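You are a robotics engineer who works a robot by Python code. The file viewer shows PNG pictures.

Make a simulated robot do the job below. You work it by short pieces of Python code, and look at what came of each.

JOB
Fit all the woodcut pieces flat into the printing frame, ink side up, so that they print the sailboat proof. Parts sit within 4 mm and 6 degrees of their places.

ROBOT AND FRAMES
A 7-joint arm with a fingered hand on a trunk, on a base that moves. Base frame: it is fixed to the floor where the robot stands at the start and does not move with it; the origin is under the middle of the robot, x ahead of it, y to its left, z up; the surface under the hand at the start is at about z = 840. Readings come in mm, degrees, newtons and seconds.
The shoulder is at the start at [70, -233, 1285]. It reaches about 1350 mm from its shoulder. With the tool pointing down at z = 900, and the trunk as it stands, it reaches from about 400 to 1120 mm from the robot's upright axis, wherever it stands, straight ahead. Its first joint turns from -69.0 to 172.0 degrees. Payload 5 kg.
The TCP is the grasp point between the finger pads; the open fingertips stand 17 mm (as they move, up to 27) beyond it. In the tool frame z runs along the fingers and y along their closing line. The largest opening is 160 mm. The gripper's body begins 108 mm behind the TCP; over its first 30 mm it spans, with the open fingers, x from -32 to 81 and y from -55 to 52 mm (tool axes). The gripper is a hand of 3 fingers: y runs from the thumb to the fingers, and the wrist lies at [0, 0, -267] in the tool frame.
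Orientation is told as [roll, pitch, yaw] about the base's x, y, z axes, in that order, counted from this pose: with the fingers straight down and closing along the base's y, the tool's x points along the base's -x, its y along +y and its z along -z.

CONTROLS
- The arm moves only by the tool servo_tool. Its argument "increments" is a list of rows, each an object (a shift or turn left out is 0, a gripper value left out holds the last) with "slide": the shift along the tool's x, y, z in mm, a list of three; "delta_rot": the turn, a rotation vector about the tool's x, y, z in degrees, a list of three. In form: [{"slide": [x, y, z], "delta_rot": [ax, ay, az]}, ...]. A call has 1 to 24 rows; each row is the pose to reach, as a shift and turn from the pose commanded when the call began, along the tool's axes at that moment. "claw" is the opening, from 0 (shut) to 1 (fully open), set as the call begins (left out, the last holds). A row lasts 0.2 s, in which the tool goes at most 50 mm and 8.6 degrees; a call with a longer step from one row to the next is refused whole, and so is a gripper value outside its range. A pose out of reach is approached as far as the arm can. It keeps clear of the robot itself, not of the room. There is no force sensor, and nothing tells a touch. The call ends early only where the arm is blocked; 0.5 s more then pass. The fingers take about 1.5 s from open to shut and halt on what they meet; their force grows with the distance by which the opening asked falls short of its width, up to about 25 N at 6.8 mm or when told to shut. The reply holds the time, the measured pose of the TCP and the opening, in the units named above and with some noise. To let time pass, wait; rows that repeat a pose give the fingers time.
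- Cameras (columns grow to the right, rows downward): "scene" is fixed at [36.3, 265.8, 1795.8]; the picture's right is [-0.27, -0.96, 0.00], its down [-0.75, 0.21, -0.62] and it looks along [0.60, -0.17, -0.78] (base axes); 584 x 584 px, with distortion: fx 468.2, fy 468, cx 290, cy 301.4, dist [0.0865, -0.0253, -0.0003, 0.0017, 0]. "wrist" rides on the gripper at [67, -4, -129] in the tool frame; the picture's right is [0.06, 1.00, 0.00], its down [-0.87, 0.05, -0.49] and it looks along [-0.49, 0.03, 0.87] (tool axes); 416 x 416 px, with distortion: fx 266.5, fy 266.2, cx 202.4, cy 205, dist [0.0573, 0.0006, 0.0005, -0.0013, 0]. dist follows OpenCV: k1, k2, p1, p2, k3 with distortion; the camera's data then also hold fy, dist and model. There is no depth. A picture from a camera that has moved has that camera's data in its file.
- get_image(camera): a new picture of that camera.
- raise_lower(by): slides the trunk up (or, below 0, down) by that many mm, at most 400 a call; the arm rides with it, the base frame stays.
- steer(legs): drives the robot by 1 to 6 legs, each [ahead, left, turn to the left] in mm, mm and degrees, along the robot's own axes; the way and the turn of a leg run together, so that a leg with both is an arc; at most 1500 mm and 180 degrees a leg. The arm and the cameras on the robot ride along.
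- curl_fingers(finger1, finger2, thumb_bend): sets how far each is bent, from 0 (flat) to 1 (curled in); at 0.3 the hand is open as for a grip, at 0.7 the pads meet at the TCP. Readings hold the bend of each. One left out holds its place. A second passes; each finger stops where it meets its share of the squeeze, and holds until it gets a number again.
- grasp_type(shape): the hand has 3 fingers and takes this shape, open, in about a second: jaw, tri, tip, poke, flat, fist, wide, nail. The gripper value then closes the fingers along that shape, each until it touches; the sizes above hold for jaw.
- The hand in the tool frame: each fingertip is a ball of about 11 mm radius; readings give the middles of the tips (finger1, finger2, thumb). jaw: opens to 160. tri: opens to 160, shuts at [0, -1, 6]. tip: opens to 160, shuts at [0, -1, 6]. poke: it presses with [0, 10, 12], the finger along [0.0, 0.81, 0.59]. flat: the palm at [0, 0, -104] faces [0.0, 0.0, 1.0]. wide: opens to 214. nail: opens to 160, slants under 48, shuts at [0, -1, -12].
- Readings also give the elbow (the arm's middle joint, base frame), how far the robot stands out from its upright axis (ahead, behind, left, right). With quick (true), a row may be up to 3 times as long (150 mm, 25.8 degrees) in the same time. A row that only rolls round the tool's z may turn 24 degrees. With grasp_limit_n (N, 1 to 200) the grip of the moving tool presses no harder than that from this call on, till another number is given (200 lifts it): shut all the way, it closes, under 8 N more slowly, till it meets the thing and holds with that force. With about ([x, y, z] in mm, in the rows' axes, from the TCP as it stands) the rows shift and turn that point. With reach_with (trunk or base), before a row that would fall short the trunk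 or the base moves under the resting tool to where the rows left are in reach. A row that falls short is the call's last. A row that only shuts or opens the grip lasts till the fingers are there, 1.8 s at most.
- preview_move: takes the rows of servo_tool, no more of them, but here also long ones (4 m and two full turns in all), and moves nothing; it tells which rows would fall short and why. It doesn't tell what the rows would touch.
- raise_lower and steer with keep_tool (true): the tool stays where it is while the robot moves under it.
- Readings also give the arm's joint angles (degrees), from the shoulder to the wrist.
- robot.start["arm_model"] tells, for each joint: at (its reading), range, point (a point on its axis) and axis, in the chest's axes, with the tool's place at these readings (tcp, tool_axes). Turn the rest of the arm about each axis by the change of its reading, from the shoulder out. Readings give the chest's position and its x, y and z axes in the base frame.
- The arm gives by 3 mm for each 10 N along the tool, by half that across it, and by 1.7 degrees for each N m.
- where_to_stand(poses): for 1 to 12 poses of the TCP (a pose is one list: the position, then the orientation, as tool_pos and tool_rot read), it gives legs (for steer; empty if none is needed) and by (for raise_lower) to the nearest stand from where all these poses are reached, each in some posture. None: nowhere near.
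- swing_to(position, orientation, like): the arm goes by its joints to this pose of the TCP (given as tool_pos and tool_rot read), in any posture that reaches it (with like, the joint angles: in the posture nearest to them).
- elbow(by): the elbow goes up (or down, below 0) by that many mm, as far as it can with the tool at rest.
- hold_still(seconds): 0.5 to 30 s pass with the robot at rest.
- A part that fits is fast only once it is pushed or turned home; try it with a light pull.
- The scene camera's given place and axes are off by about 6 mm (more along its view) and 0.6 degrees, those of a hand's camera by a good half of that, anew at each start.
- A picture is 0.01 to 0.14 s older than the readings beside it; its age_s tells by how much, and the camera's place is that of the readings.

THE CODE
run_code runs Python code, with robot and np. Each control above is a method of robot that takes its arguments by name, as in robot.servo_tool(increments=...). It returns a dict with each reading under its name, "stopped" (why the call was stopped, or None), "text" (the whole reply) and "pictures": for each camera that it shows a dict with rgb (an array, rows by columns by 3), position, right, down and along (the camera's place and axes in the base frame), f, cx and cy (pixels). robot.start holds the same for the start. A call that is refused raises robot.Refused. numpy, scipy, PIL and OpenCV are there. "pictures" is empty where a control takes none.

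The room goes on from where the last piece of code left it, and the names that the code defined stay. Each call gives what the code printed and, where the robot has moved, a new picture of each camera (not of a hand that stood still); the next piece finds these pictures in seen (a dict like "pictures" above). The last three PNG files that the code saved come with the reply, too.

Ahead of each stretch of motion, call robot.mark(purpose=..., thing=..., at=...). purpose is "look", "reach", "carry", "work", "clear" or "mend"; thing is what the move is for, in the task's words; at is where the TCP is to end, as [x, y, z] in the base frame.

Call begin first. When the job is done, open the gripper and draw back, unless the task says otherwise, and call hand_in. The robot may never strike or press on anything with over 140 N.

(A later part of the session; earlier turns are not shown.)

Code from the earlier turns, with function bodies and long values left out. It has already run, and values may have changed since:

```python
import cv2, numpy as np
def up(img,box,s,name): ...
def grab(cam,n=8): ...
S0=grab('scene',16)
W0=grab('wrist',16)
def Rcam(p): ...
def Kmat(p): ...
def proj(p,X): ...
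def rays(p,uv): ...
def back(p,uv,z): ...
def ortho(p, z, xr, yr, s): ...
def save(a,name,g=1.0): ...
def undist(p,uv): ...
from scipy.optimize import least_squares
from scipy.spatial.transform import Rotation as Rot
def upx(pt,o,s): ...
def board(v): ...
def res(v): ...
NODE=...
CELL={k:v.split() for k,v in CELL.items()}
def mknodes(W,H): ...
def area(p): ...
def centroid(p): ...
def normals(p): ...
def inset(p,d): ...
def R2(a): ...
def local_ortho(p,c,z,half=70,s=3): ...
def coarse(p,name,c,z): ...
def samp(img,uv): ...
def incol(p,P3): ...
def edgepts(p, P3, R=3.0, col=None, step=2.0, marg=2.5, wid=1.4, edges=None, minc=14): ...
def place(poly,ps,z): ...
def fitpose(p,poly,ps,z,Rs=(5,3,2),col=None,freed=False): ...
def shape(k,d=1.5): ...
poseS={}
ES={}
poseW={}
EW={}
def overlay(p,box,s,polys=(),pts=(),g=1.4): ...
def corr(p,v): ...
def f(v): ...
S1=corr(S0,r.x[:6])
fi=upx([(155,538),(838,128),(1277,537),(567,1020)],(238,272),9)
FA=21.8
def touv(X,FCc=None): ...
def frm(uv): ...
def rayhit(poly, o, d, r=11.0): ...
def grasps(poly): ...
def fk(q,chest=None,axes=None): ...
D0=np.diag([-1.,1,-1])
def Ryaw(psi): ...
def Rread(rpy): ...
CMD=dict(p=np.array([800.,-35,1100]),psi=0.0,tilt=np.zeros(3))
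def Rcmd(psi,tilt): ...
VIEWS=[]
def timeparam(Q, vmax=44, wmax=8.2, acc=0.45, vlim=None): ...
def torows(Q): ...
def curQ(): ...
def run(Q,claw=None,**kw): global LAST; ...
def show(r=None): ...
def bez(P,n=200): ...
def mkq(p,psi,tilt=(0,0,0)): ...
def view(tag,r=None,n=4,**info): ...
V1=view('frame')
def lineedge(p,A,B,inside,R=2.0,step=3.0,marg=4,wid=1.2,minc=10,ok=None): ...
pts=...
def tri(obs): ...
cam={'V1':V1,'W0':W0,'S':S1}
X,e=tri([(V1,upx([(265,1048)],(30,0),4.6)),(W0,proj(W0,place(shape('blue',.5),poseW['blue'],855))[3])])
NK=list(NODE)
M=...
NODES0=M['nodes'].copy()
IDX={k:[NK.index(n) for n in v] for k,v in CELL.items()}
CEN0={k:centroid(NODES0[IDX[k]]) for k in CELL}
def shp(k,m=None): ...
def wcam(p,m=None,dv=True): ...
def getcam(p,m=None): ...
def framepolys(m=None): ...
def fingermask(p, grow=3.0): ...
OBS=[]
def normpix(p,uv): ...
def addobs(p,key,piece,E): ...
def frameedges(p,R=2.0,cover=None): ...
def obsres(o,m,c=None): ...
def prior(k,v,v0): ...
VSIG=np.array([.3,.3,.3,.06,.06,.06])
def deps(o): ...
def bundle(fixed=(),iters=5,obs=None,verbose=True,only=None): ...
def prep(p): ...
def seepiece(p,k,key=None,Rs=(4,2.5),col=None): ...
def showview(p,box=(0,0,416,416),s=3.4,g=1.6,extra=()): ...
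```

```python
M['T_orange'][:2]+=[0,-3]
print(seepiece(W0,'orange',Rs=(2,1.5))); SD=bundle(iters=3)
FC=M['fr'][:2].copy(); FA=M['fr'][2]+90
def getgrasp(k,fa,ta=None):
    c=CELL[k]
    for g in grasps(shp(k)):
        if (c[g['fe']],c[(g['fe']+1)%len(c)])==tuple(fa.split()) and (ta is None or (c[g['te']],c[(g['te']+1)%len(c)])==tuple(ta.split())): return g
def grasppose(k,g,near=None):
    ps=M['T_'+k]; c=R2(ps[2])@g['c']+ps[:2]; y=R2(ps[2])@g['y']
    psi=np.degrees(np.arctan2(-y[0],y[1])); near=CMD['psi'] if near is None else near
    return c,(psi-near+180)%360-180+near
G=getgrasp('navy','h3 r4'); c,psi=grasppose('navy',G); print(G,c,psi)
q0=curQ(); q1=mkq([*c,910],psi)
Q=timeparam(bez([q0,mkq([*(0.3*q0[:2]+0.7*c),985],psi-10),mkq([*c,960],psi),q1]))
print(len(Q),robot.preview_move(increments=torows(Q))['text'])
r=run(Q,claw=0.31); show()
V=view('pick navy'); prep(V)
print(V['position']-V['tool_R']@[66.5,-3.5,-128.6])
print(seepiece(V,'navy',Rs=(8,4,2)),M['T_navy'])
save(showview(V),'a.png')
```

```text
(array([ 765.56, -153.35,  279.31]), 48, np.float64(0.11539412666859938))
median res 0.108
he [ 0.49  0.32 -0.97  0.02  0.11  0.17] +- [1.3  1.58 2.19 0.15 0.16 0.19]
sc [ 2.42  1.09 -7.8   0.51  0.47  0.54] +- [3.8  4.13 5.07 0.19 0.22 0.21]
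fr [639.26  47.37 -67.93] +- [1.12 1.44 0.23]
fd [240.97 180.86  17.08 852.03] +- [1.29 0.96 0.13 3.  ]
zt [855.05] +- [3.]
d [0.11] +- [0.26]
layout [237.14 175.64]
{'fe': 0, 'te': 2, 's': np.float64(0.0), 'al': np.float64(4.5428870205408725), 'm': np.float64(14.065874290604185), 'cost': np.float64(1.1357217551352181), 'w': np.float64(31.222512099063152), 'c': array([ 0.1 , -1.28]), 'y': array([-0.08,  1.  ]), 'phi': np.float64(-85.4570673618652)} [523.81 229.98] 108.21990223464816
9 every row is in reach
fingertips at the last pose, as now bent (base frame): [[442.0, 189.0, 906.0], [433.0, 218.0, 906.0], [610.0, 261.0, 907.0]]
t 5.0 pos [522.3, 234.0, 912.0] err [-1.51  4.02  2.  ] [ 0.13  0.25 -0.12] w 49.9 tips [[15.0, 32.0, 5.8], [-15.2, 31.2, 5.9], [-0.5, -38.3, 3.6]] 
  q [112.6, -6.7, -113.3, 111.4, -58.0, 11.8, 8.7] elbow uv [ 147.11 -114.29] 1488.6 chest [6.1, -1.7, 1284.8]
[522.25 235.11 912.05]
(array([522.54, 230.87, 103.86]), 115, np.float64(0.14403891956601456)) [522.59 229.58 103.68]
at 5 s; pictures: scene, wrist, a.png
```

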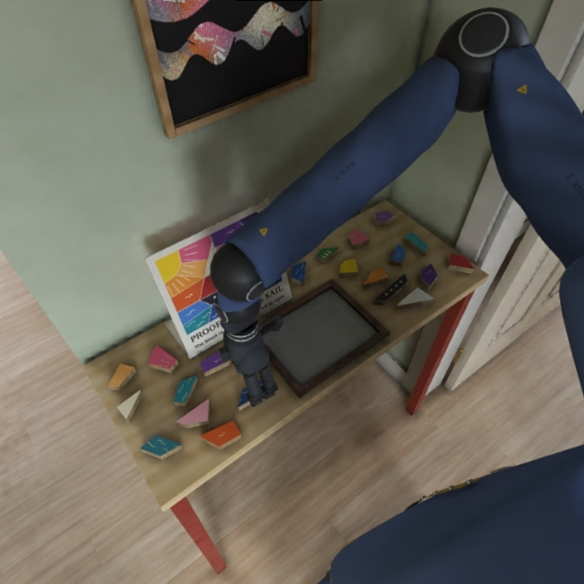

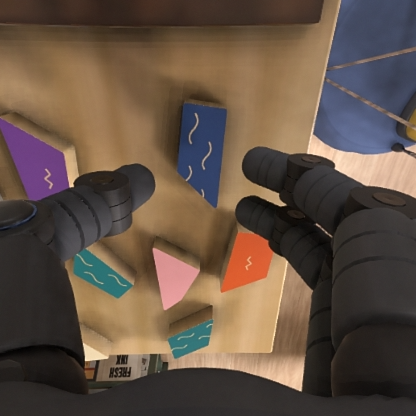

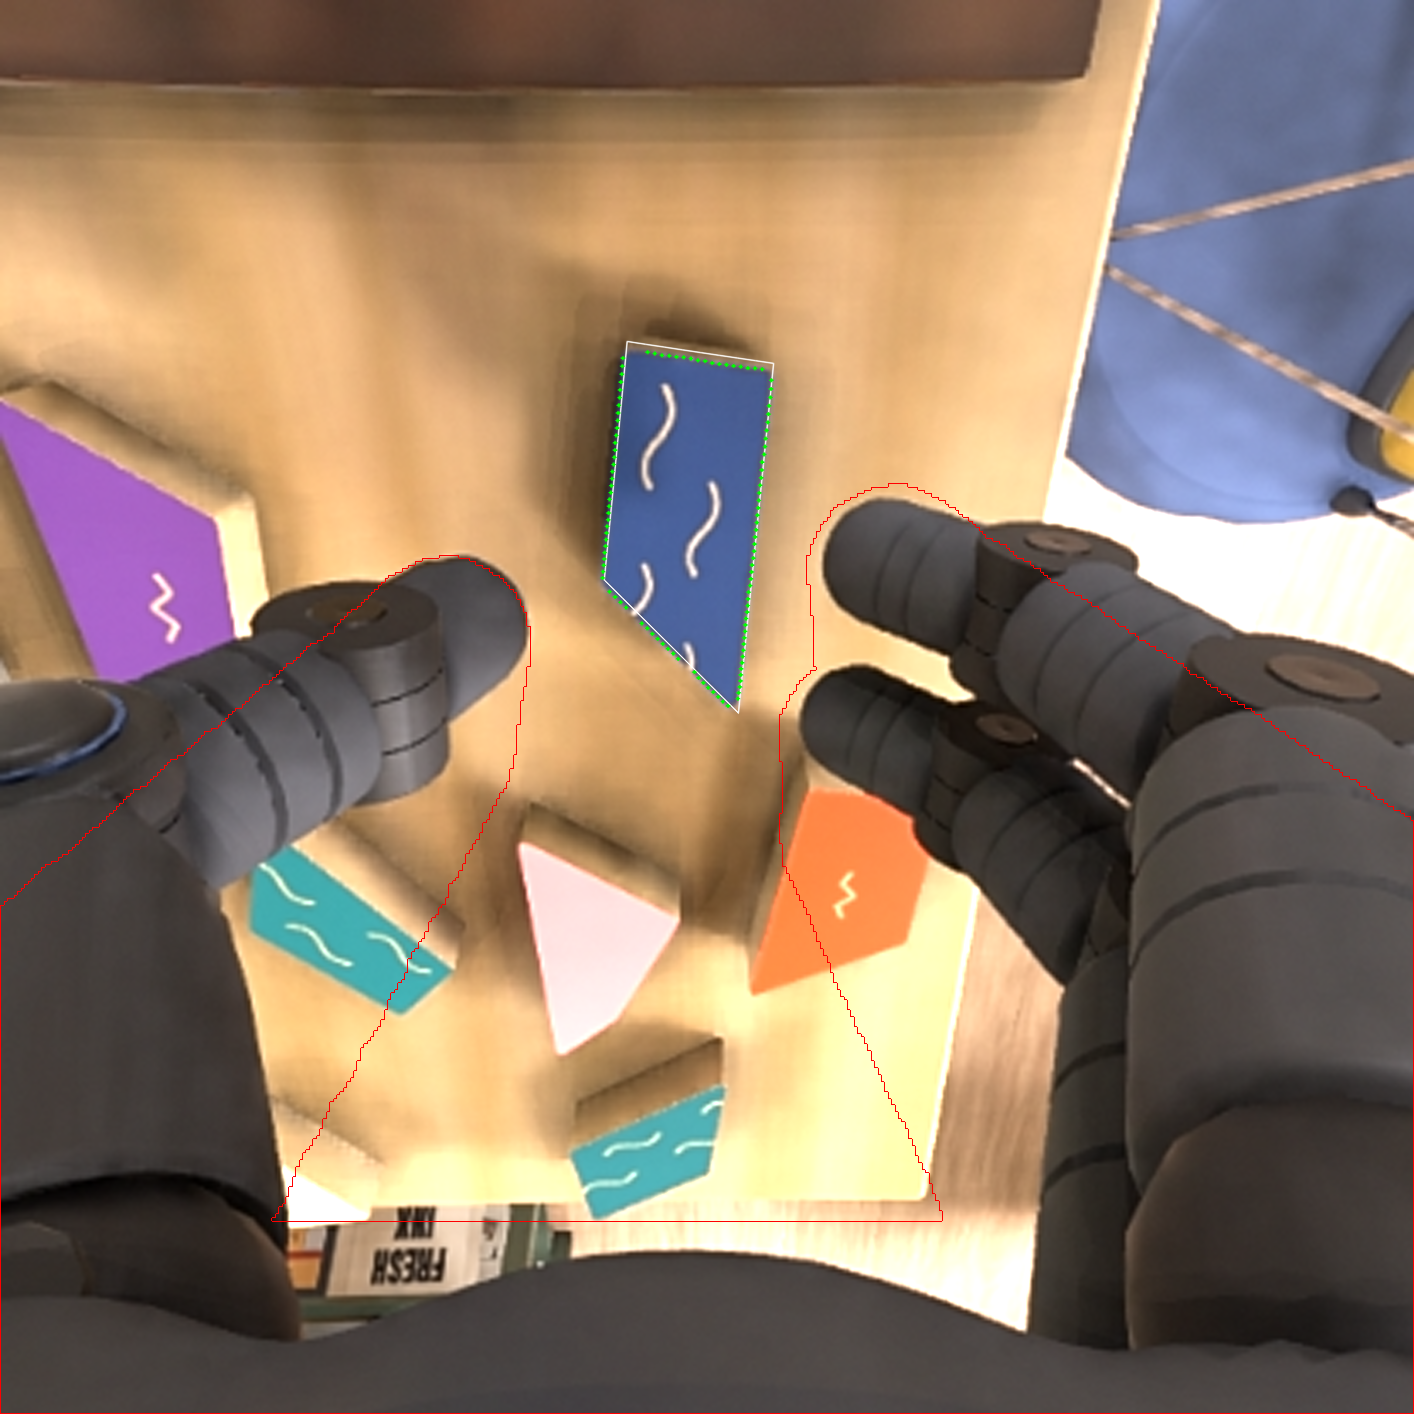

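```python
V2=V
def chain(t):
    # rough joint chain of a finger in the tool frame, for masking only
    sg=np.sign(t[1]); a=abs(t[1]); f=np.clip((a-32)/58,-0.5,1.1)
    if sg>0: return [(t,10.5),(t+[0,sg*(14-10*f),-22-4*f],13.5),(np.array([t[0],sg*(62+14*f),-52-6*f]),16),(np.array([t[0],sg*48,-102]),17)]
    return [(t,12.5),(t+[0,sg*(10-10*f),-24-4*f],15.5),(np.array([t[0],sg*(60+14*f),-56-6*f]),18),(np.array([t[0],sg*44,-102]),21)]
def fingermask(p,grow=2.0):
    c=wcam(p,dv=False); m=np.zeros((416,416),np.uint8); an=np.linspace(0,2*np.pi,16,endpoint=False)[:,None]
    for t in p['tips']:
        ch=chain(t)
        for (a,r0_),(b,r1_) in zip(ch[:-1],ch[1:]):
            for s in np.linspace(0,1,10):
                X=p['tool_pos']+p['tool_R']@(a+s*(b-a)); rr=r0_+s*(r1_-r0_)
                d=X-c['position']; d=d/np.linalg.norm(d); e1=np.cross(d,[0.3,.5,.1]); e1/=np.linalg.norm(e1); e2=np.cross(d,e1)
                uv=proj(c,X+rr*(np.cos(an)*e1+np.sin(an)*e2)); uv=uv[uv[:,0]>-5000]
                if len(uv)>2: cv2.fillConvexPoly(m,cv2.convexHull(np.round(uv).astype(np.int32)),1)
    m[364:]=1
    g=int(grow); return cv2.dilate(m,cv2.getStructuringElement(cv2.MORPH_ELLIPSE,(2*g+1,2*g+1)))
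for p in VIEWS: p['mask']=fingermask(p)
for k in('navy','purple1','teal1','lpink','teal2','redor'): print(k,seepiece(V2,k,Rs=(5,3,2)),M['T_'+k])
print(addobs(V2,'fr',None,frameedges(V2,4)))
SD=bundle(iters=5)
print(addobs(V2,'fr',None,frameedges(V2,2)))
for k in('navy','purple1','teal1','lpink','teal2','redor'): seepiece(V2,k,Rs=(2,))
SD=bundle(iters=4)
for p in VIEWS: print(M['V_%d'%p['id']])
save(showview(V2,g=1.2),'a.png')
save(overlay(V2,(0,80,300,260),5,g=1.3),'b.png')
```

```text
navy (array([522.54, 230.87, 103.86]), 115, np.float64(0.14411416254195686)) [522.59 229.58 103.68]
purple1 (array([624.33, 294.53, 105.98]), 76, np.float64(0.06448218736698319)) [624.71 293.78 105.44]
teal1 (array([568.07, 373.44, 158.27]), 46, np.float64(0.0705496076007659)) [567.63 374.26 158.11]
lpink (array([503.19, 356.08, 288.46]), 74, np.float64(0.1586458141771434)) [502.72 355.57 288.52]
teal2 (array([456.  , 434.88,  54.94]), 53, np.float64(0.18594303942051837)) [455.5  435.93  55.27]
redor (array([446.18, 310.12, 286.26]), 58, np.float64(0.0944551918449239)) [445.44 310.05 285.8 ]
0
median res 0.095
he [ 0.76  0.11 -1.07 -0.06  0.12  0.15] +- [0.89 1.33 2.1  0.11 0.11 0.12]
sc [ 1.4   2.21 -7.6   0.48  0.45  0.56] +- [3.18 3.21 4.24 0.16 0.2  0.15]
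fr [639.22  47.89 -67.91] +- [0.51 0.61 0.13]
fd [241.65 181.36  17.12 851.29] +- [0.69 0.49 0.11 2.58]
zt [854.36] +- [2.59]
d [0.1] +- [0.23]
layout [236.57 176.14]
0
median res 0.095
he [ 0.74  0.11 -1.04 -0.06  0.13  0.15] +- [0.89 1.33 2.1  0.11 0.11 0.12]
sc [ 1.38  2.23 -7.53  0.48  0.45  0.56] +- [3.18 3.21 4.24 0.16 0.2  0.15]
fr [639.22  47.89 -67.91] +- [0.51 0.61 0.13]
fd [241.66 181.38  17.12 851.24] +- [0.69 0.49 0.11 2.58]
zt [854.3] +- [2.59]
d [0.1] +- [0.23]
layout [236.58 176.15]
[ 0.04  0.01  0.11  0.01 -0.01  0.05]
[-0.05 -0.03 -0.21 -0.02  0.02 -0.05]
[ 0.01  0.02  0.11  0.02  0.   -0.  ]
at 5 s; pictures: a.png, b.png
```

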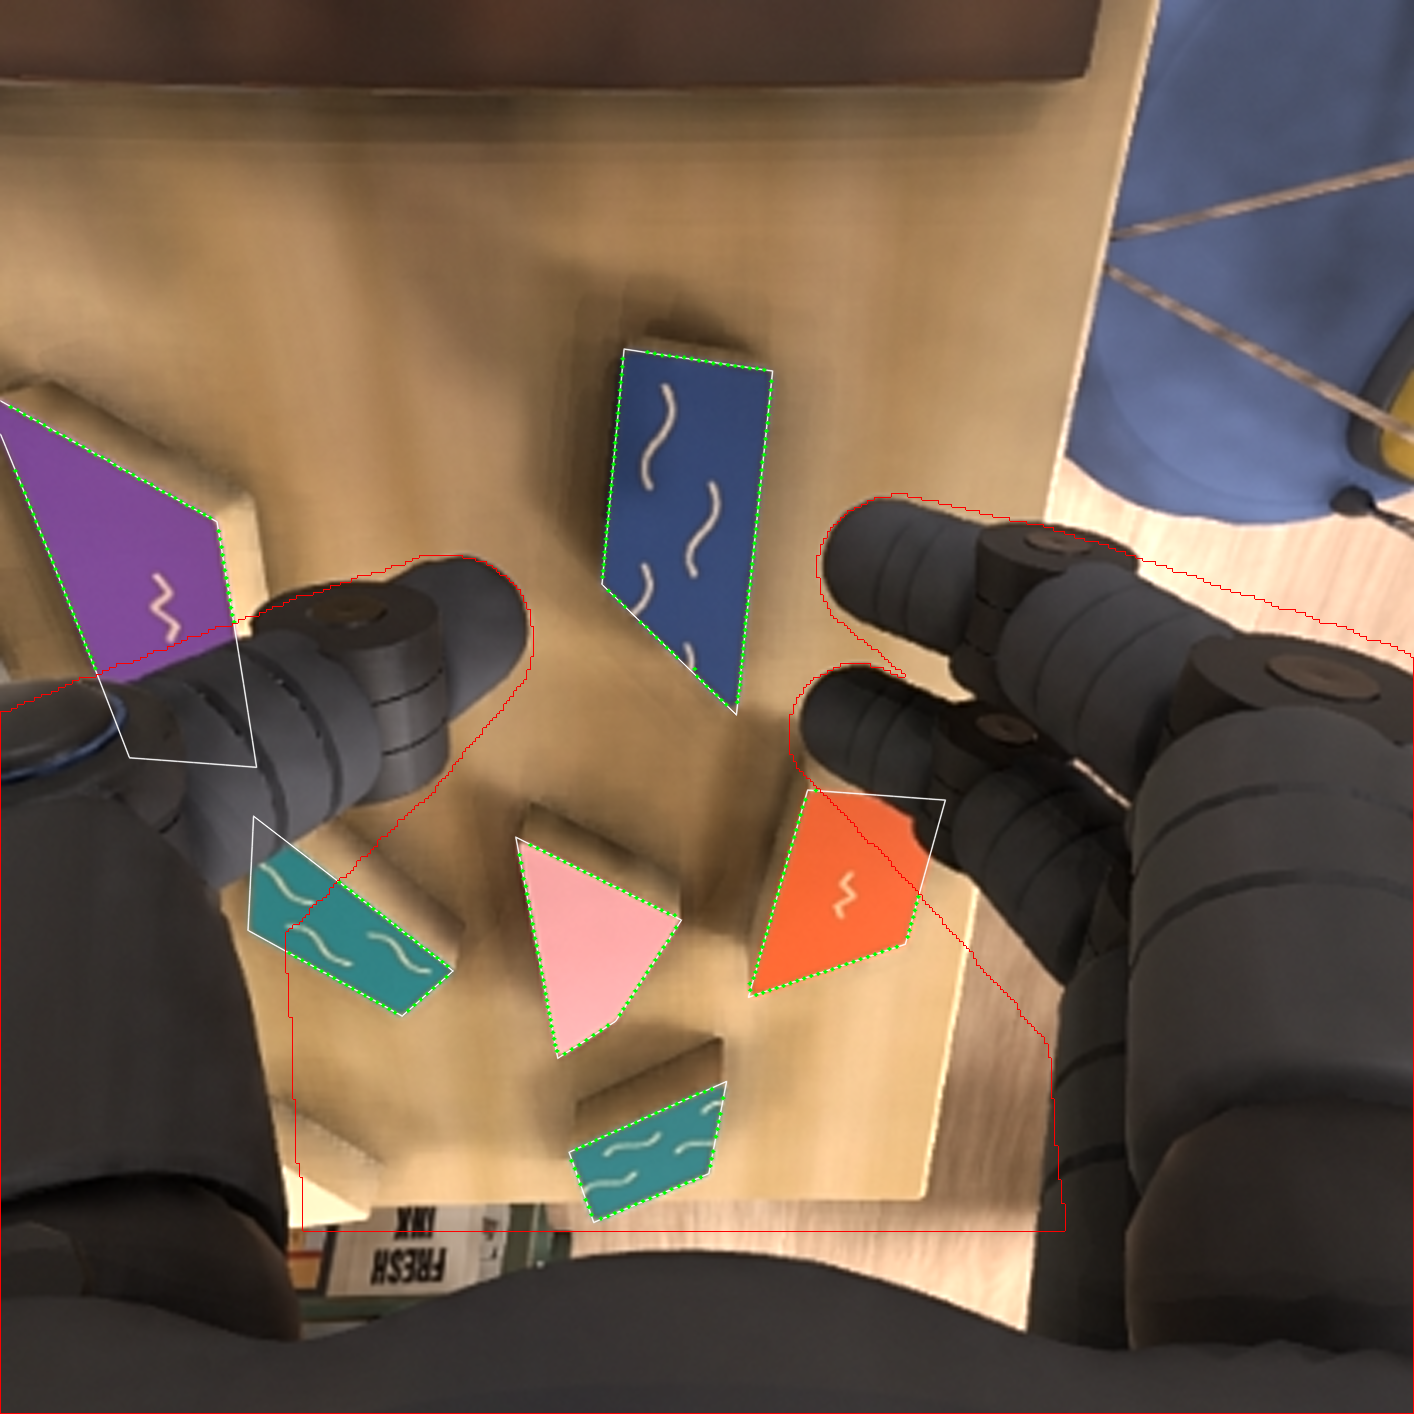

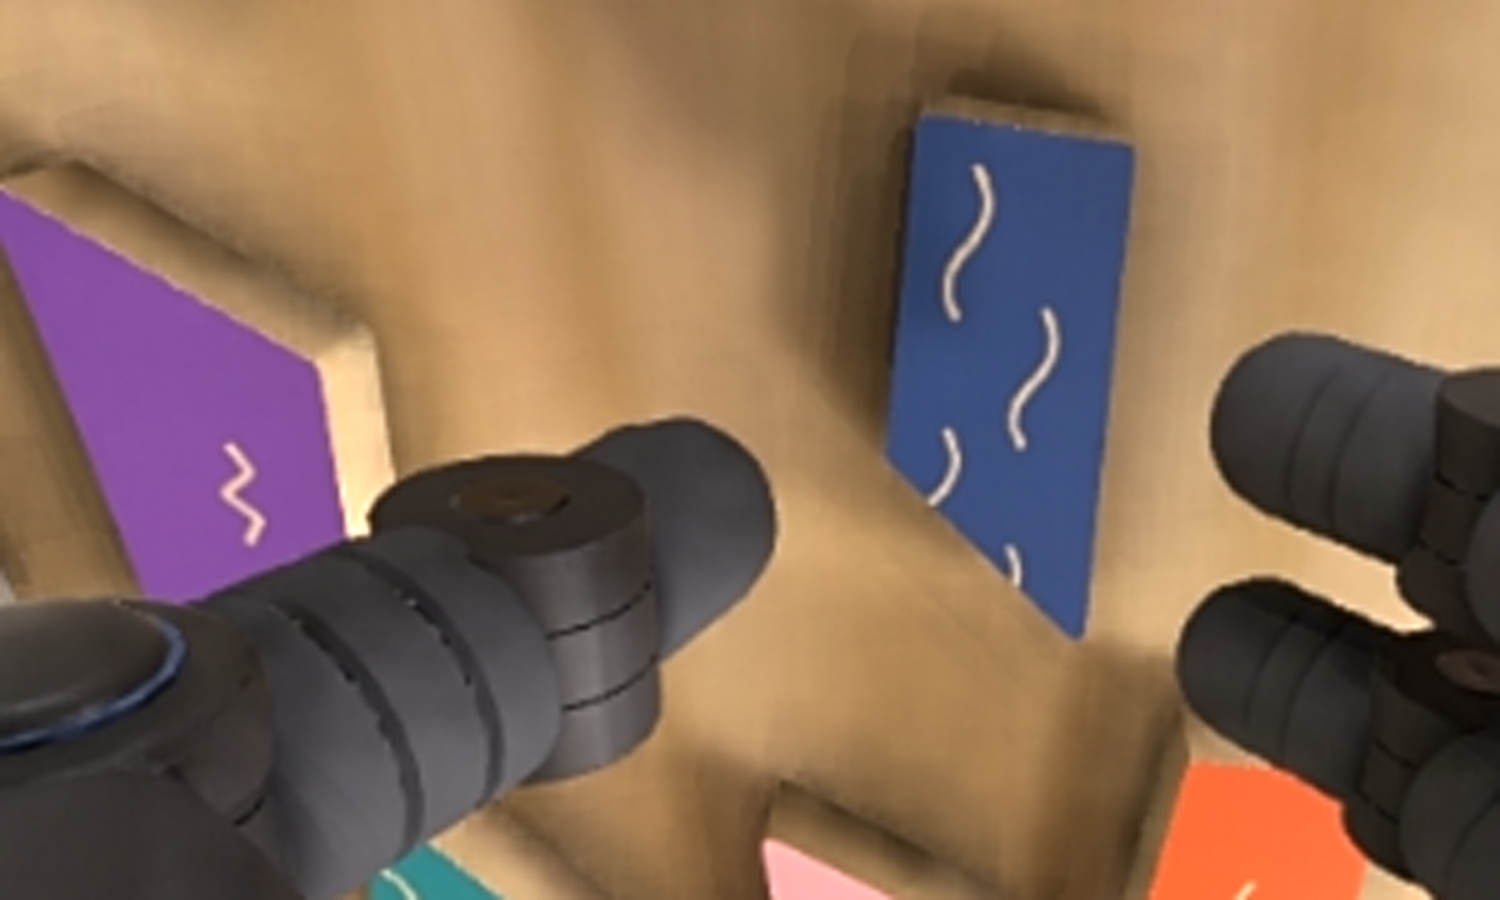

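```python
def balledge(p,i,a0,a1,r=10):
    c=wcam(p); X=p['tool_pos']+p['tool_R']@p['tips'][i]; q=proj(c,X); rp=r*266/np.linalg.norm(X-c['position'])*1.1
    out=[]
    for a in np.radians(np.arange(a0,a1,4)):
        ts=np.arange(rp*0.6,rp*1.5,0.1); g=q+ts[:,None]*[np.cos(a),np.sin(a)]
        f=samp(p['rgb'],g); s=f[:,0]-f[:,2]*0.0
        d=s[12:]-s[:-12]; j=np.argmax(d)
        if d[j]>25: out.append(g[j+6])
    return np.array(out)
BE=[]
for p,i,a0,a1 in[(V2,2,-95,50),(V2,0,110,275),(V2,1,150,260),(W0,2,-80,20),(V1,2,-90,-50),(V1,0,140,260),(V1,1,180,270),(W0,1,140,260)]:
    e=balledge(p,i,a0,a1); c=wcam(p); d=rays(c,e); d/=np.linalg.norm(d,axis=1)[:,None]
    w=np.ones(len(d))
    for it in range(5):
        n=np.linalg.lstsq(d*w[:,None],w,rcond=None)[0]; rr=np.arccos(np.clip(d@n/np.linalg.norm(n),-1,1)); al=np.arccos(1/np.linalg.norm(n)); w=1/(1+((rr-al)*266/0.3)**2)
    n/=np.linalg.norm(n); nt=p['tool_R'].T@n; ct=p['tool_R'].T@(c['position']-p['tool_pos'])
    t=p['tips'][i]; L=(t[2]-ct[2])/nt[2]
    print(p['tag'],i,len(e),'tip read',t,'seen at same z',ct+L*nt,'radius %.2f'%(L*np.sin(al)),'res',np.median(np.abs(rr-al)*266).round(2))
    BE.append((p,i,e))
c=wcam(V2)
for k,b in[('teal2',(722,1038)),('teal2',(575,1104)),('lpink',(533,802)),('purple1',(250,492)),('teal1',(466,925))]:
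    b=upx([b],(0,0),3.4)[0]; A=place(shp(k),M['T_'+k],M['zt'][0]); hs=np.arange(5,30,.1)
    e=np.array([[np.linalg.norm(proj(c,a-[0,0,h])-b) for h in hs] for a in A]); i,j=np.unravel_index(e.argmin(),e.shape); print(k,hs[j].round(1),e.min().round(2))
# rim height over the bed: profiles across the far and left inner walls in V1
c=wcam(V1); a,_=framepolys(); A=place(a,M['fr'],M['fd'][3])
for i,(s0,s1) in((0,(0.2,0.8)),(3,(0.2,0.75))):
    s=np.linspace(s0,s1,100)[:,None]; L=A[i]+s*(A[(i+1)%4]-A[i]); hs=np.arange(-3,14,1.)
    print(i,[ (h,int(samp(V1['rgb'],proj(c,L-[0,0,h])).mean(0)[1])) for h in hs.tolist()])
save(overlay(V2,(130,210,300,370),8,[place(shp(k),M['T_'+k],M['zt'][0]-18) for k in('teal2','lpink','redor','teal1')],g=1.2) if False else overlay(wcam(V2),(60,210,300,370),6,[place(shp(k),M['T_'+k],M['zt'][0]-18) for k in('teal2','lpink','redor','teal1')],g=1.2),'a.png')
```

```text
pick navy 2 37 tip read [ -0.5 -38.3   3.6] seen at same z [  1.78 -36.54   3.6 ] radius 11.41 res 0.09
pick navy 0 42 tip read [15.  32.   5.8] seen at same z [16.05 31.37  5.8 ] radius 9.99 res 0.14
pick navy 1 27 tip read [-15.2  31.2   5.9] seen at same z [-13.43  31.22   5.9 ] radius 9.84 res 0.14
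Traceback (most recent call last):
  File "code17", line 13, in <module>
    e=balledge(p,i,a0,a1); c=wcam(p); d=rays(c,e); d/=np.linalg.norm(d,axis=1)[:,None]
                                        ~~~~^^^^^
  File "code2", line 33, in rays
    n=cv2.undistortPointsIter(uv,Kmat(p),np.array(p['dist']),None,None,(cv2.TERM_CRITERIA_COUNT|cv2.TERM_CRITERIA_EPS,40,1e-9)).reshape(-1,2)
      ~~~~~~~~~~~~~~~~~~~~~~~^^^^^^^^^^^^^^^^^^^^^^^^^^^^^^^^^^^^^^^^^^^^^^^^^^^^^^^^^^^^^^^^^^^^^^^^^^^^^^^^^^^^^^^^^^^^^^^^^^
cv2.error: OpenCV(4.12.0) /io/opencv/modules/calib3d/src/undistort.dispatch.cpp:347: error: (-215:Assertion failed) CV_IS_MAT(_src) && CV_IS_MAT(_dst) && (_src->rows == 1 || _src->cols == 1) && (_dst->rows == 1 || _dst->cols == 1) && _src->cols + _src->rows - 1 == _dst->rows + _dst->cols - 1 && (CV_MAT_TYPE(_src->type) == CV_32FC2 || CV_MAT_TYPE(_src->type) == CV_64FC2) && (CV_MAT_TYPE(_dst->type) == CV_32FC2 || CV_MAT_TYPE(_dst->type) == CV_64FC2) in function 'cvUndistortPointsInternal'
at 5 s; pictures: none, as the robot has not moved
```

```python
def balledge(p,i,a0,a1,r=10):
    c=wcam(p,dv=False); X=p['tool_pos']+p['tool_R']@p['tips'][i]; q=proj(c,X); rp=r*266/np.linalg.norm(X-c['position'])*1.1
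    out=[]
    for a in np.radians(np.arange(a0,a1,4)):
        ts=np.arange(rp*0.6,rp*1.7,0.1); g=q+ts[:,None]*[np.cos(a),np.sin(a)]
        s=samp(p['rgb'],g)[:,0]
        d=s[12:]-s[:-12]; j=np.argmax(d)
        if d[j]>14: out.append(g[j+6])
    return np.array(out)
# tool pose from the picture's own camera pose (less noisy than the reading)
Rct=Rot.from_matrix([Rcam(p)@p['tool_R'] for p in VIEWS]).mean().as_matrix(); tct=np.mean([p['tool_R'].T@(p['position']-p['tool_pos']) for p in VIEWS],0)
print(tct,[p['tool_R'].T@(p['position']-p['tool_pos']) for p in VIEWS])
tct=np.array([66.7,-3.7,-128.7])
def toolfromcam(p):
    R=Rcam(p).T@Rct; return p['position']-R@tct,R
BE=[]
for p,i,a0,a1 in[(V2,2,-95,50),(V2,0,110,275),(V2,1,150,260),(W0,2,-80,10),(V1,2,-100,-45),(V1,0,140,260),(V1,1,180,270),(W0,1,150,260)]:
    e=balledge(p,i,a0,a1,11.5 if i==2 else 10)
    if len(e)>8: BE.append((p,i,e))
def fb(v):
    m=dict(M); m['he']=M['he'].copy(); m['he'][:3]=M['he'][:3]+Rct@v[:3]; out=[]
    for n,(p,i,e) in enumerate(BE):
        c=wcam(p,m,dv=False); tp,tR=toolfromcam(p); X=tp+tR@(p['tips'][i]+v[5+3*n:8+3*n])
        d=rays(c,e); d/=np.linalg.norm(d,axis=1)[:,None]
        out.append((np.linalg.norm(np.cross(d,X-c['position']),axis=1)-v[3+(i==2)])/0.25)
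    return np.concatenate(out+[v[5:]/0.4,v[:3]/[1,1.3,3]])
r=least_squares(fb,np.r_[0,0,0,10,11.5,np.zeros(3*len(BE))],loss='soft_l1'); print(r.x[:5],np.sqrt(np.diag(np.linalg.inv(r.jac.T@r.jac)))[:5]); print([(p['tag'],i) for p,i,e in BE]); print(r.x[5:].reshape(-1,3))
print('he in tool',Rct.T@M['he'][:3])
c=wcam(V2)
for k,b in[('teal2',(722,1038)),('teal2',(575,1104)),('lpink',(533,802)),('purple1',(250,492)),('teal1',(466,925))]:
    b=upx([b],(0,0),3.4)[0]; A=place(shp(k),M['T_'+k],M['zt'][0]); hs=np.arange(5,30,.1)
    e=np.array([[np.linalg.norm(proj(c,a-[0,0,h])-b) for h in hs] for a in A]); i,j=np.unravel_index(e.argmin(),e.shape); print(k,hs[j].round(1),e.min().round(2))
c=wcam(V1); a,_=framepolys(); A=place(a,M['fr'],M['fd'][3])
for i,(s0,s1) in((0,(0.2,0.8)),(3,(0.2,0.75))):
    s=np.linspace(s0,s1,100)[:,None]; L=A[i]+s*(A[(i+1)%4]-A[i]); hs=np.arange(-3,14,1.)
    print(i,[ (h,int(samp(V1['rgb'],proj(c,L-[0,0,h])).mean(0)[1])) for h in hs.tolist()])
save(overlay(wcam(V2),(60,210,300,370),6,[place(shp(k),M['T_'+k],M['zt'][0]-18) for k in('teal2','lpink','redor','teal1')],g=1.2),'a.png')
```

```text
[  66.02   -3.51 -128.57] [array([  66.82,   -3.4 , -128.38]), array([  65.81,   -3.34, -128.68]), array([  65.43,   -3.79, -128.64])]
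[-0.36 -1.15 -5.02 10.41 11.73] [0.28 0.26 0.47 0.1  0.13]
[('pick navy', 2), ('pick navy', 0), ('pick navy', 1), ('start', 2), ('frame', 2), ('frame', 0), ('frame', 1), ('start', 1)]
[[ 0.64 -0.49  0.12]
 [-0.02 -0.38  0.1 ]
 [-0.27  0.33 -0.16]
 [ 0.39  0.11  0.16]
 [ 0.1   0.97  0.37]
 [ 0.32  0.21 -0.11]
 [-0.6  -0.31 -0.03]
 [-0.63 -0.01 -0.45]]
he in tool [ 0.46  0.72 -0.95]
teal2 16.0 0.62
teal2 17.3 0.14
lpink 16.0 2.47
purple1 18.1 1.21
teal1 17.9 0.03
0 [(-3.0, 43), (-2.0, 44), (-1.0, 42), (0.0, 37), (1.0, 31), (2.0, 25), (3.0, 22), (4.0, 21), (5.0, 20), (6.0, 19), (7.0, 20), (8.0, 24), (9.0, 30), (10.0, 37), (11.0, 43), (12.0, 47), (13.0, 49)]
3 [(-3.0, 40), (-2.0, 39), (-1.0, 37), (0.0, 33), (1.0, 27), (2.0, 22), (3.0, 19), (4.0, 17), (5.0, 17), (6.0, 17), (7.0, 18), (8.0, 21), (9.0, 27), (10.0, 33), (11.0, 38), (12.0, 41), (13.0, 43)]
at 5 s; pictures: a.png
```

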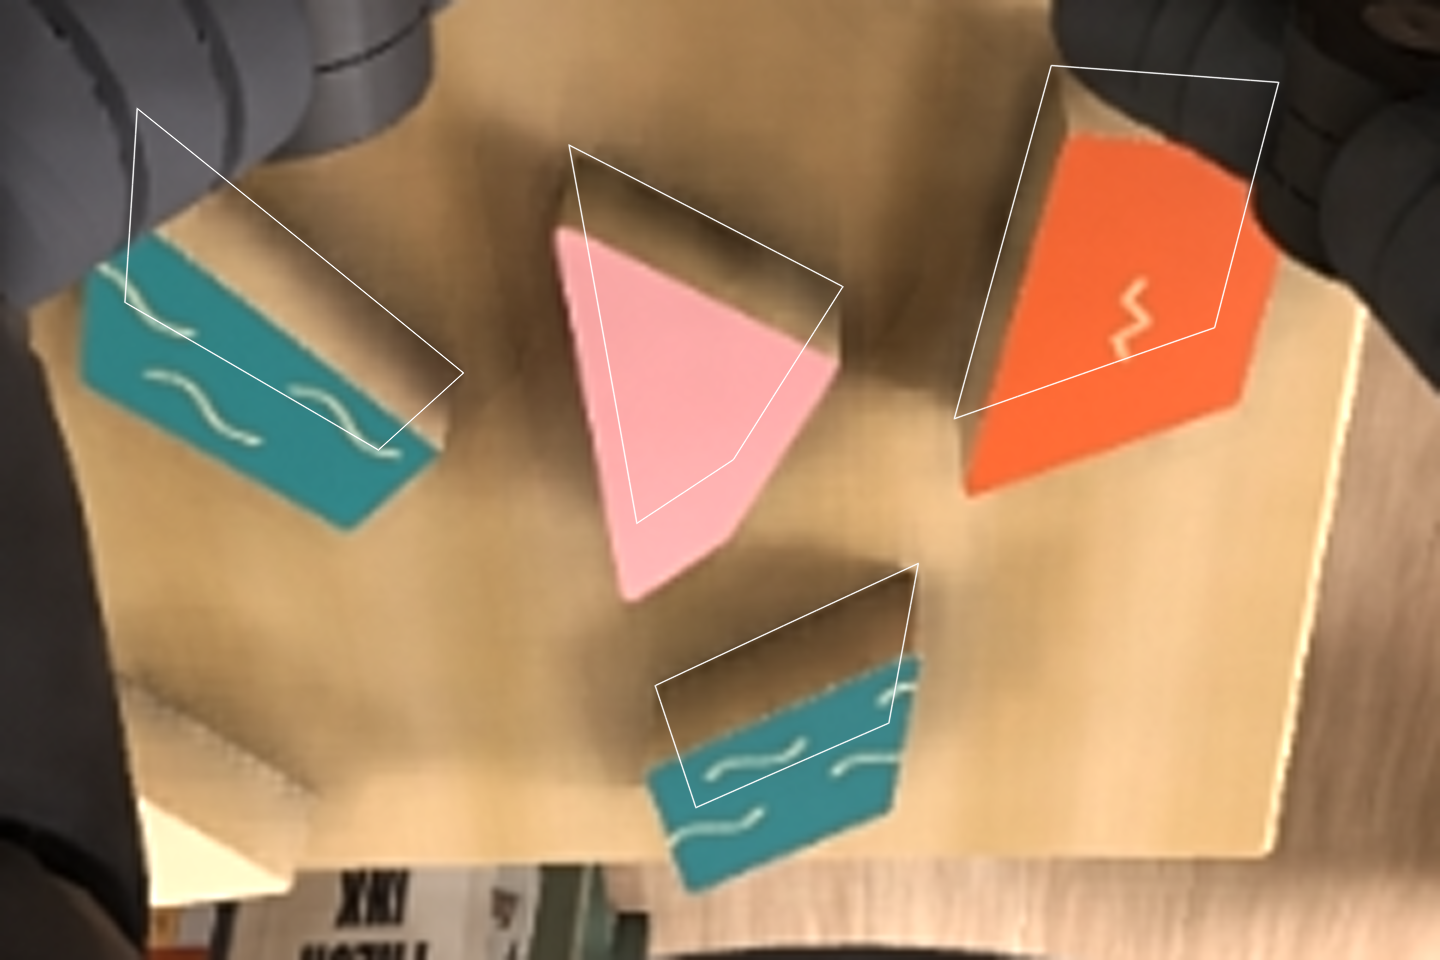

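```python
HEP=np.array([0.1,-0.45,-5.3]); _prior=prior
def prior(k,v,v0):
    if k=='he': return np.r_[(Rct.T@v[:3]-HEP)/[.6,.5,.3],v[3:]/.3]
    return _prior(k,v,v0)
for p in VIEWS: p['read_pos'],p['read_R']=p['tool_pos'],p['tool_R']; p['tool_pos'],p['tool_R']=toolfromcam(p)
SD=bundle(iters=6)
for p in VIEWS: p['mask']=fingermask(p)
TH=18.0; RIM=9.0
M['zb'][0]=M['fd'][3]-RIM+TH
def Rcmd(psi,tilt): return Ryaw(psi)@Rot.from_rotvec(np.radians(tilt)).as_matrix()
def view(tag,r=None,n=4,**info):
    r=r or LAST
    p=grab('wrist',n); p['tag']=tag; p['read_pos']=np.array(r['tool_pos']); p['read_R']=Rread(r['tool_rot']); p['tips']=np.array(r['fingertips']); p['cmd']=curQ(); p.update(info)
    p['tool_pos'],p['tool_R']=toolfromcam(p)
    VIEWS.append(p); prep(p); return p
def actual(p):
    w=M['V_%d'%p['id']]; return p['tool_pos']+w[:3],Rot.from_rotvec(np.radians(w[3:])).as_matrix()@p['tool_R']
def cmderr(p):
    a,R=actual(p); q=p['cmd']
    return a-q[:3],np.degrees(Rot.from_matrix(R@Rcmd(q[3],q[4:]).T).as_rotvec())
def tocmd(pos,R,p,near):
    # command that should bring the tool to (pos,R), given the error seen in view p
    e,w=cmderr(p); Rc=Rot.from_rotvec(-np.radians(w)).as_matrix()@R
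    x=Rc@D0; psi=np.degrees(np.arctan2(x[1,0]-x[0,1],x[0,0]+x[1,1])); psi=(psi-near+180)%360-180+near
    return np.r_[pos-e,psi,np.degrees(Rot.from_matrix(Ryaw(psi).T@Rc).as_rotvec())]
TILT=np.array([-2.2,0,0]); DEPTH=1.6
def grasptarget(k,g,tilt=None,depth=None,near=None):
    tilt=TILT if tilt is None else tilt; depth=DEPTH if depth is None else depth
    c,psi=grasppose(k,g,near); R=Rcmd(psi,tilt)
    return np.r_[c,M['zt'][0]-depth]-R@np.array([0,-2.0,4.8]),R,psi
print([cmderr(p) for p in VIEWS])
G=getgrasp('navy','h3 r4'); pos,R,psi=grasptarget('navy',G); q1=tocmd(pos,R,V2,psi); q0=curQ(); print(q0,q1)
qm=q1.copy(); qm[2]+=25
Q=timeparam(bez([q0,qm,qm,q1]),vmax=22); print(len(Q))
robot.mark(purpose='reach',thing='navy woodcut piece',at=pos.tolist())
r=run(Q); show()
V=view('at navy'); print(seepiece(V,'navy'),M['T_navy'],'pos err',actual(V)[0]-pos,cmderr(V))
save(showview(V,g=1.2),'a.png')
```

```text
median res 0.094
he [-0.22  2.39 -4.74 -0.05  0.2   0.22] +- [0.44 0.45 0.35 0.08 0.1  0.1 ]
sc [ 1.18  3.15 -4.01  0.48  0.4   0.48] +- [3.08 3.17 3.88 0.16 0.2  0.13]
fr [639.54  47.77 -67.93] +- [0.42 0.47 0.12]
fd [241.69 181.16  17.12 855.63] +- [0.65 0.46 0.1  0.86]
zt [858.57] +- [0.81]
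d [0.11] +- [0.23]
layout [236.69 176.26]
[(array([ 0.16,  0.11, -0.15]), array([-0.02,  0.03, -0.01])), (array([0.5 , 1.09, 3.36]), array([-0.17,  0.04, -0.15])), (array([-1.86,  5.14,  2.01]), array([ 0.12,  0.25, -0.07]))]
[523.81 229.98 910.   108.22   0.     0.     0.  ] [524.14 225.91 859.83 108.    -2.     0.19  -0.  ]
4
t 6.8 pos [522.5, 228.1, 862.6] err [-1.64  2.19  2.77] [-0.11 -0.04  0.1 ] w 48.5 tips [[14.8, 35.6, 6.6], [-15.1, 35.0, 7.0], [0.0, -36.5, 5.1]] 
  q [109.3, -7.7, -116.8, 109.3, -56.5, 10.7, 7.0] elbow uv [ 141.9  -105.06] 1451.8 chest [5.0, -1.5, 1283.3]
(array([524.38, 229.3 , 103.44]), 88, np.float64(0.047479207099568654)) [522.72 231.19 103.73] pos err [ 2.45 -3.49 -0.21] (array([0.59, 1.65, 1.79]), array([-0.17,  0.03,  0.12]))
at 7 s; pictures: scene, wrist, a.png
```

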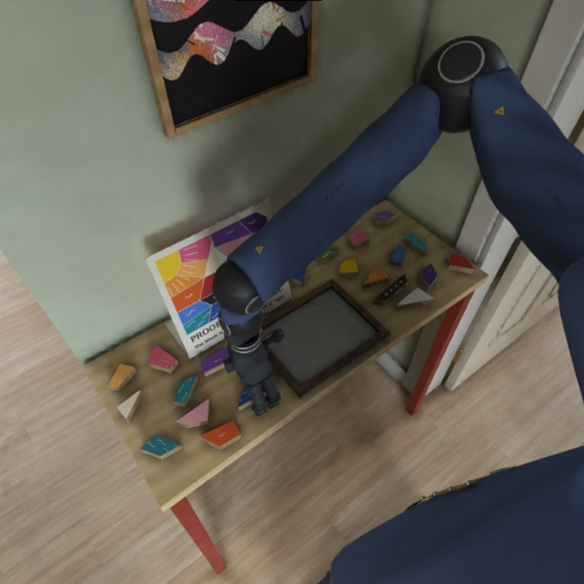

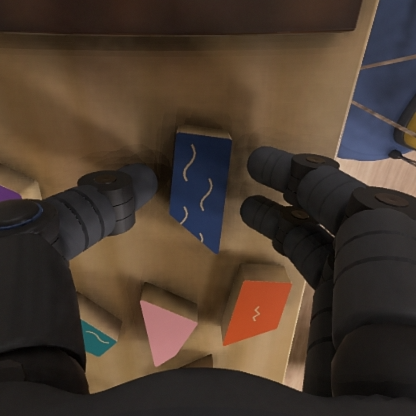

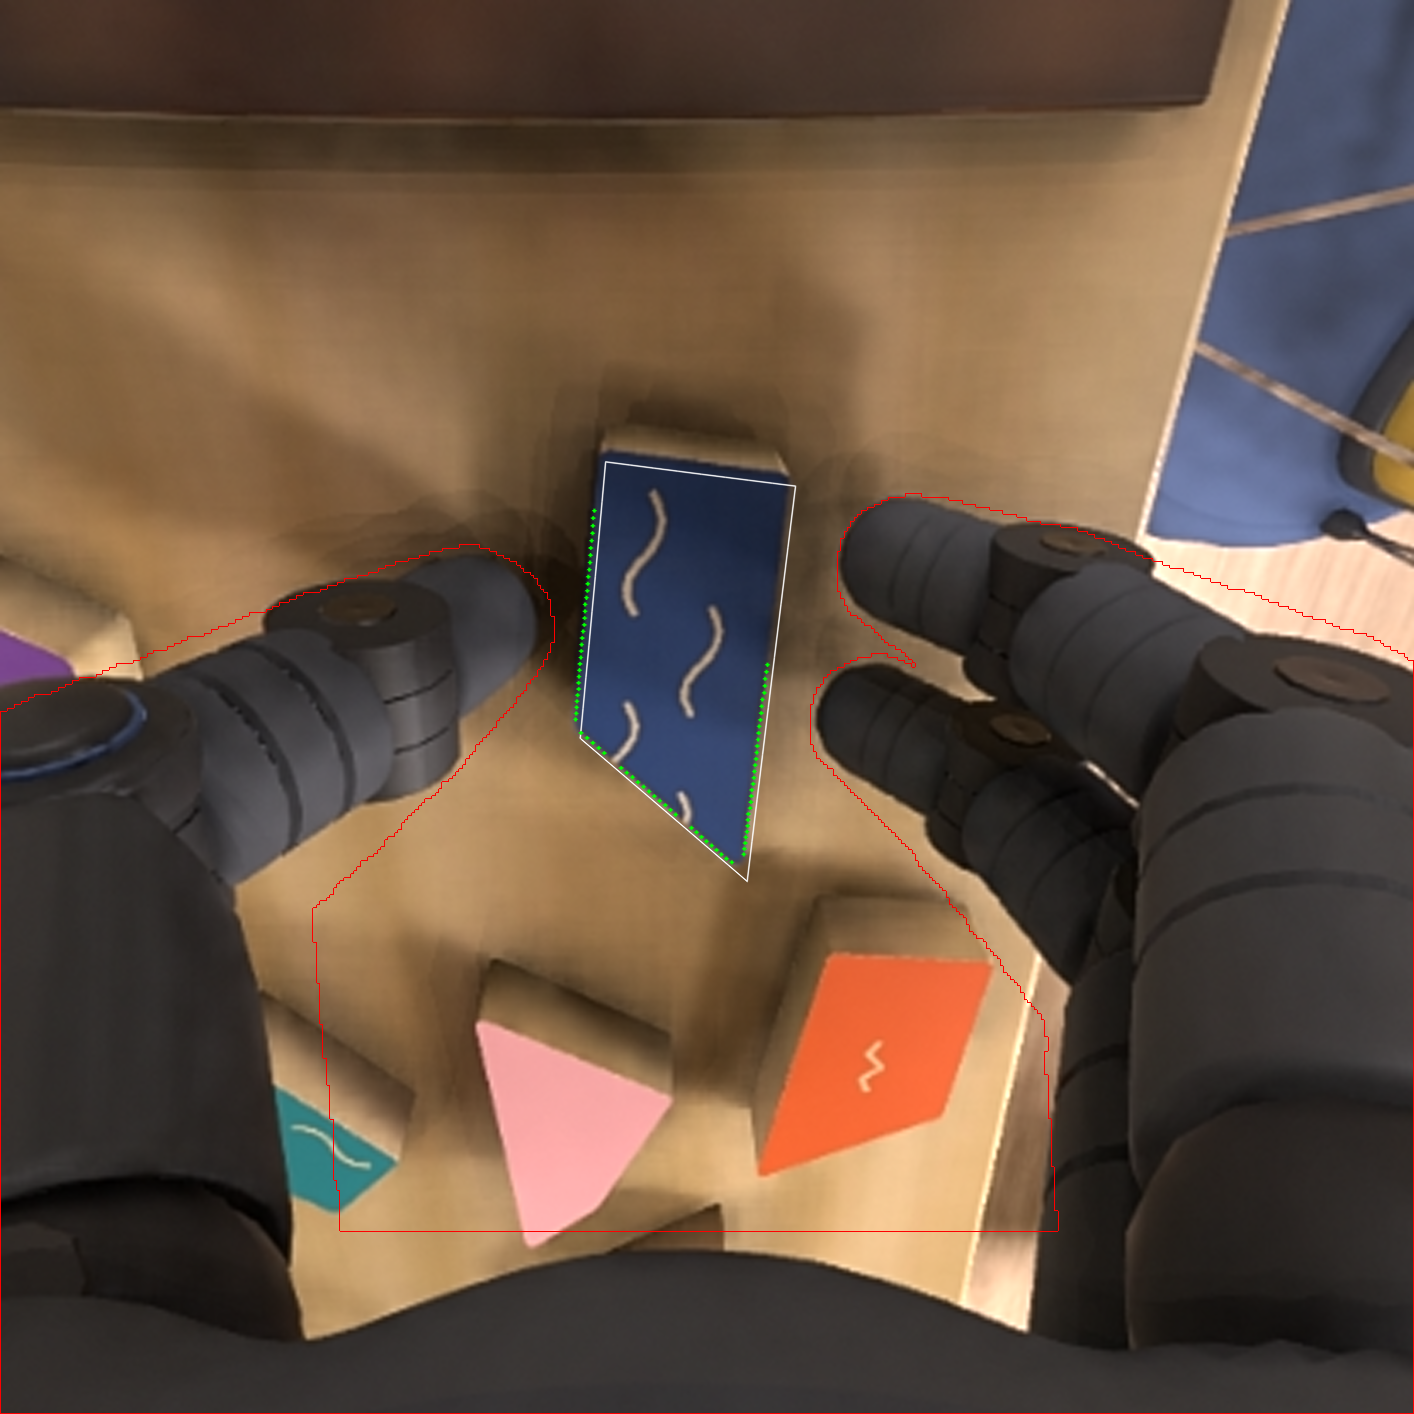

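```python
print([p['spread'] for p in VIEWS])
for i in range(4):
    r=robot.get_image(camera='wrist'); p=r['pictures']['wrist']; print(toolfromcam(p)[0],p['age_s'],np.array2string(p['along'],precision=4),r['text'])
print(toolfromcam(seen['wrist'])[0],V['tool_pos'],V['read_pos'])
p=grab('wrist',4); p['mask']=V['mask']
print(fitpose(wcam(p),shp('navy'),M['T_navy'],M['zt'][0])[0])
for p in VIEWS: print(p['tool_pos']-p['read_pos'],np.degrees(Rot.from_matrix(p['tool_R']@p['read_R'].T).as_rotvec()))
for k in('lpink','redor'): print(k,seepiece(V,k,Rs=(8,4,2)),M['T_'+k])
print(LAST['text'])
```

```text
[array([0., 0., 0.]), array([0., 0., 0.]), array([0., 0., 0.]), array([0., 0., 0.])]
[524.73 227.56 861.63] 0.051 [-0.209   0.4424 -0.8721] taken
[524.73 227.56 861.63] 0.051 [-0.209   0.4424 -0.8721] taken
[524.73 227.56 861.63] 0.051 [-0.209   0.4424 -0.8721] taken
[524.73 227.56 861.63] 0.051 [-0.209   0.4424 -0.8721] taken
[524.73 227.56 861.63] [524.73 227.56 861.63] [522.5 228.1 862.6]
[524.38 229.3  103.44]
[-0.    0.17 -0.26] [-0.03 -0.05 -0.05]
[ 0.2   0.91 -0.05] [-0.01  0.03 -0.  ]
[-0.36  1.15 -0.09] [-0.03 -0.    0.05]
[ 2.23 -0.54 -0.97] [-0.06  0.06  0.03]
lpink (array([504.86, 355.1 , 288.33]), 78, np.float64(0.14155981945354146)) [502.89 357.41 288.4 ]
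redor (array([447.83, 309.11, 286.09]), 98, np.float64(0.0735865507730491)) [445.75 310.98 286.47]
t: 6.8
tool_pos: [522.5, 228.1, 862.6]
tool_rot: [2.0, 0.3, 108.1]
grip_width: 48.5
shape: jaw
bend: [0.58, 0.58, 0.58]
fingertips: [[14.8, 35.6, 6.6], [-15.1, 35.0, 7.0], [0.0, -36.5, 5.1]]
joint angles: [109.3, -7.7, -116.8, 109.3, -56.5, 10.7, 7.0]
elbow: [595.2, -123.6, 1451.8]
joints allow a turn about the tool's z of: [170.0, -180.0]
trunk travel left (down, up): [-675.0, 265.0]
robot x, y, heading: [0.1, -2.7, -0.0]
stands out: [694.0, 280.0, 291.0, 312.0]
chest position: [5.0, -1.5, 1283.3]
chest axes: [[1.0, 0.0, -0.0044], [0.0, 1.0, 0.0006], [0.0044, -0.0006, 1.0]]
at 7 s; pictures: none, as the robot has not moved
```

```python
VSIG=np.array([1.,1.,.8,.07,.07,.07])
V3=V
SD=bundle(iters=5)
for p in VIEWS: print(M['V_%d'%p['id']],actual(p)[0]-p['read_pos'],cmderr(p))
def tipinfo(p,k,key=None):
    a,R=actual(p); ps=M[key or 'T_'+k]; z=M['zt'][0]
    T=a+p['tips']@R.T; print('tip depth under top',z-T[:,2],'tips in piece frame',((T[:,:2]-ps[:2])@R2(ps[2])).round(1).tolist())
tipinfo(V3,'navy')
r=run(curQ()[None],claw=0,grasp_limit_n=8); show(); print(r['bend'])
V=view('closed navy'); print(V['tool_pos'])
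for k in('lpink','redor'): print(k,seepiece(V,k,Rs=(6,3,2)),M['T_'+k])
print(fitpose(getcam(V),shp('navy'),M['T_navy'],M['zt'][0],(8,4,2))[0],M['T_navy'])
save(showview(V,g=1.2),'a.png')
```

```text
median res 0.088
he [-0.29  2.52 -4.67 -0.1   0.08  0.25] +- [0.46 0.48 0.37 0.09 0.13 0.16]
sc [ 0.57  2.98 -3.03  0.53  0.36  0.42] +- [3.26 3.29 4.2  0.16 0.2  0.18]
fr [640.47  47.58 -68.02] +- [0.7  0.7  0.19]
fd [241.85 181.43  17.11 854.96] +- [0.89 0.69 0.11 1.12]
zt [858.09] +- [1.01]
d [0.09] +- [0.23]
layout [237.17 176.62]
[ 0.36  0.26  0.45  0.01 -0.01  0.05] [0.36 0.43 0.19] (array([0.46, 0.33, 0.19]), array([-0.02,  0.04, -0.01]))
[-0.13 -0.16 -0.78 -0.01  0.01 -0.06] [ 0.07  0.75 -0.83] (array([0.44, 0.94, 2.77]), array([-0.16,  0.03, -0.16]))
[ 0.58 -0.82 -0.05  0.    0.01 -0.05] [ 0.22  0.33 -0.13] (array([-1.29,  4.35,  1.87]), array([ 0.1 ,  0.26, -0.11]))
[-0.89  0.63  0.42  0.01 -0.01  0.04] [ 1.34  0.09 -0.55] (array([-0.29,  2.28,  2.22]), array([-0.15,  0.01,  0.17]))
tip depth under top [1.28 1.87 2.45] tips in piece frame [[-20.6, 34.7], [9.2, 36.5], [-0.1, -36.0]]
t 8.2 pos [522.5, 227.7, 862.5] err [-1.64  1.79  2.67] [-0.11 -0.04  0.1 ] w 28.2 tips [[14.7, 23.8, 6.0], [-15.1, 24.0, 6.0], [0.1, -25.8, 5.8]] 
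  q [109.3, -7.7, -116.8, 109.4, -56.5, 10.7, 7.0] elbow uv [ 141.9  -105.06] 1451.8 chest [5.0, -1.5, 1283.3]
[0.63, 0.63, 0.63]
[524.82 227.16 861.53]
lpink (array([505.08, 356.39, 288.25]), 78, np.float64(0.08185394083011044)) [503.87 357.55 288.3 ]
redor (array([447.86, 310.41, 285.76]), 93, np.float64(0.08832403232225516)) [446.52 311.33 285.94]
[523.26 230.34 103.75] [523.35 231.13 103.57]
at 8 s; pictures: scene, wrist, a.png
```

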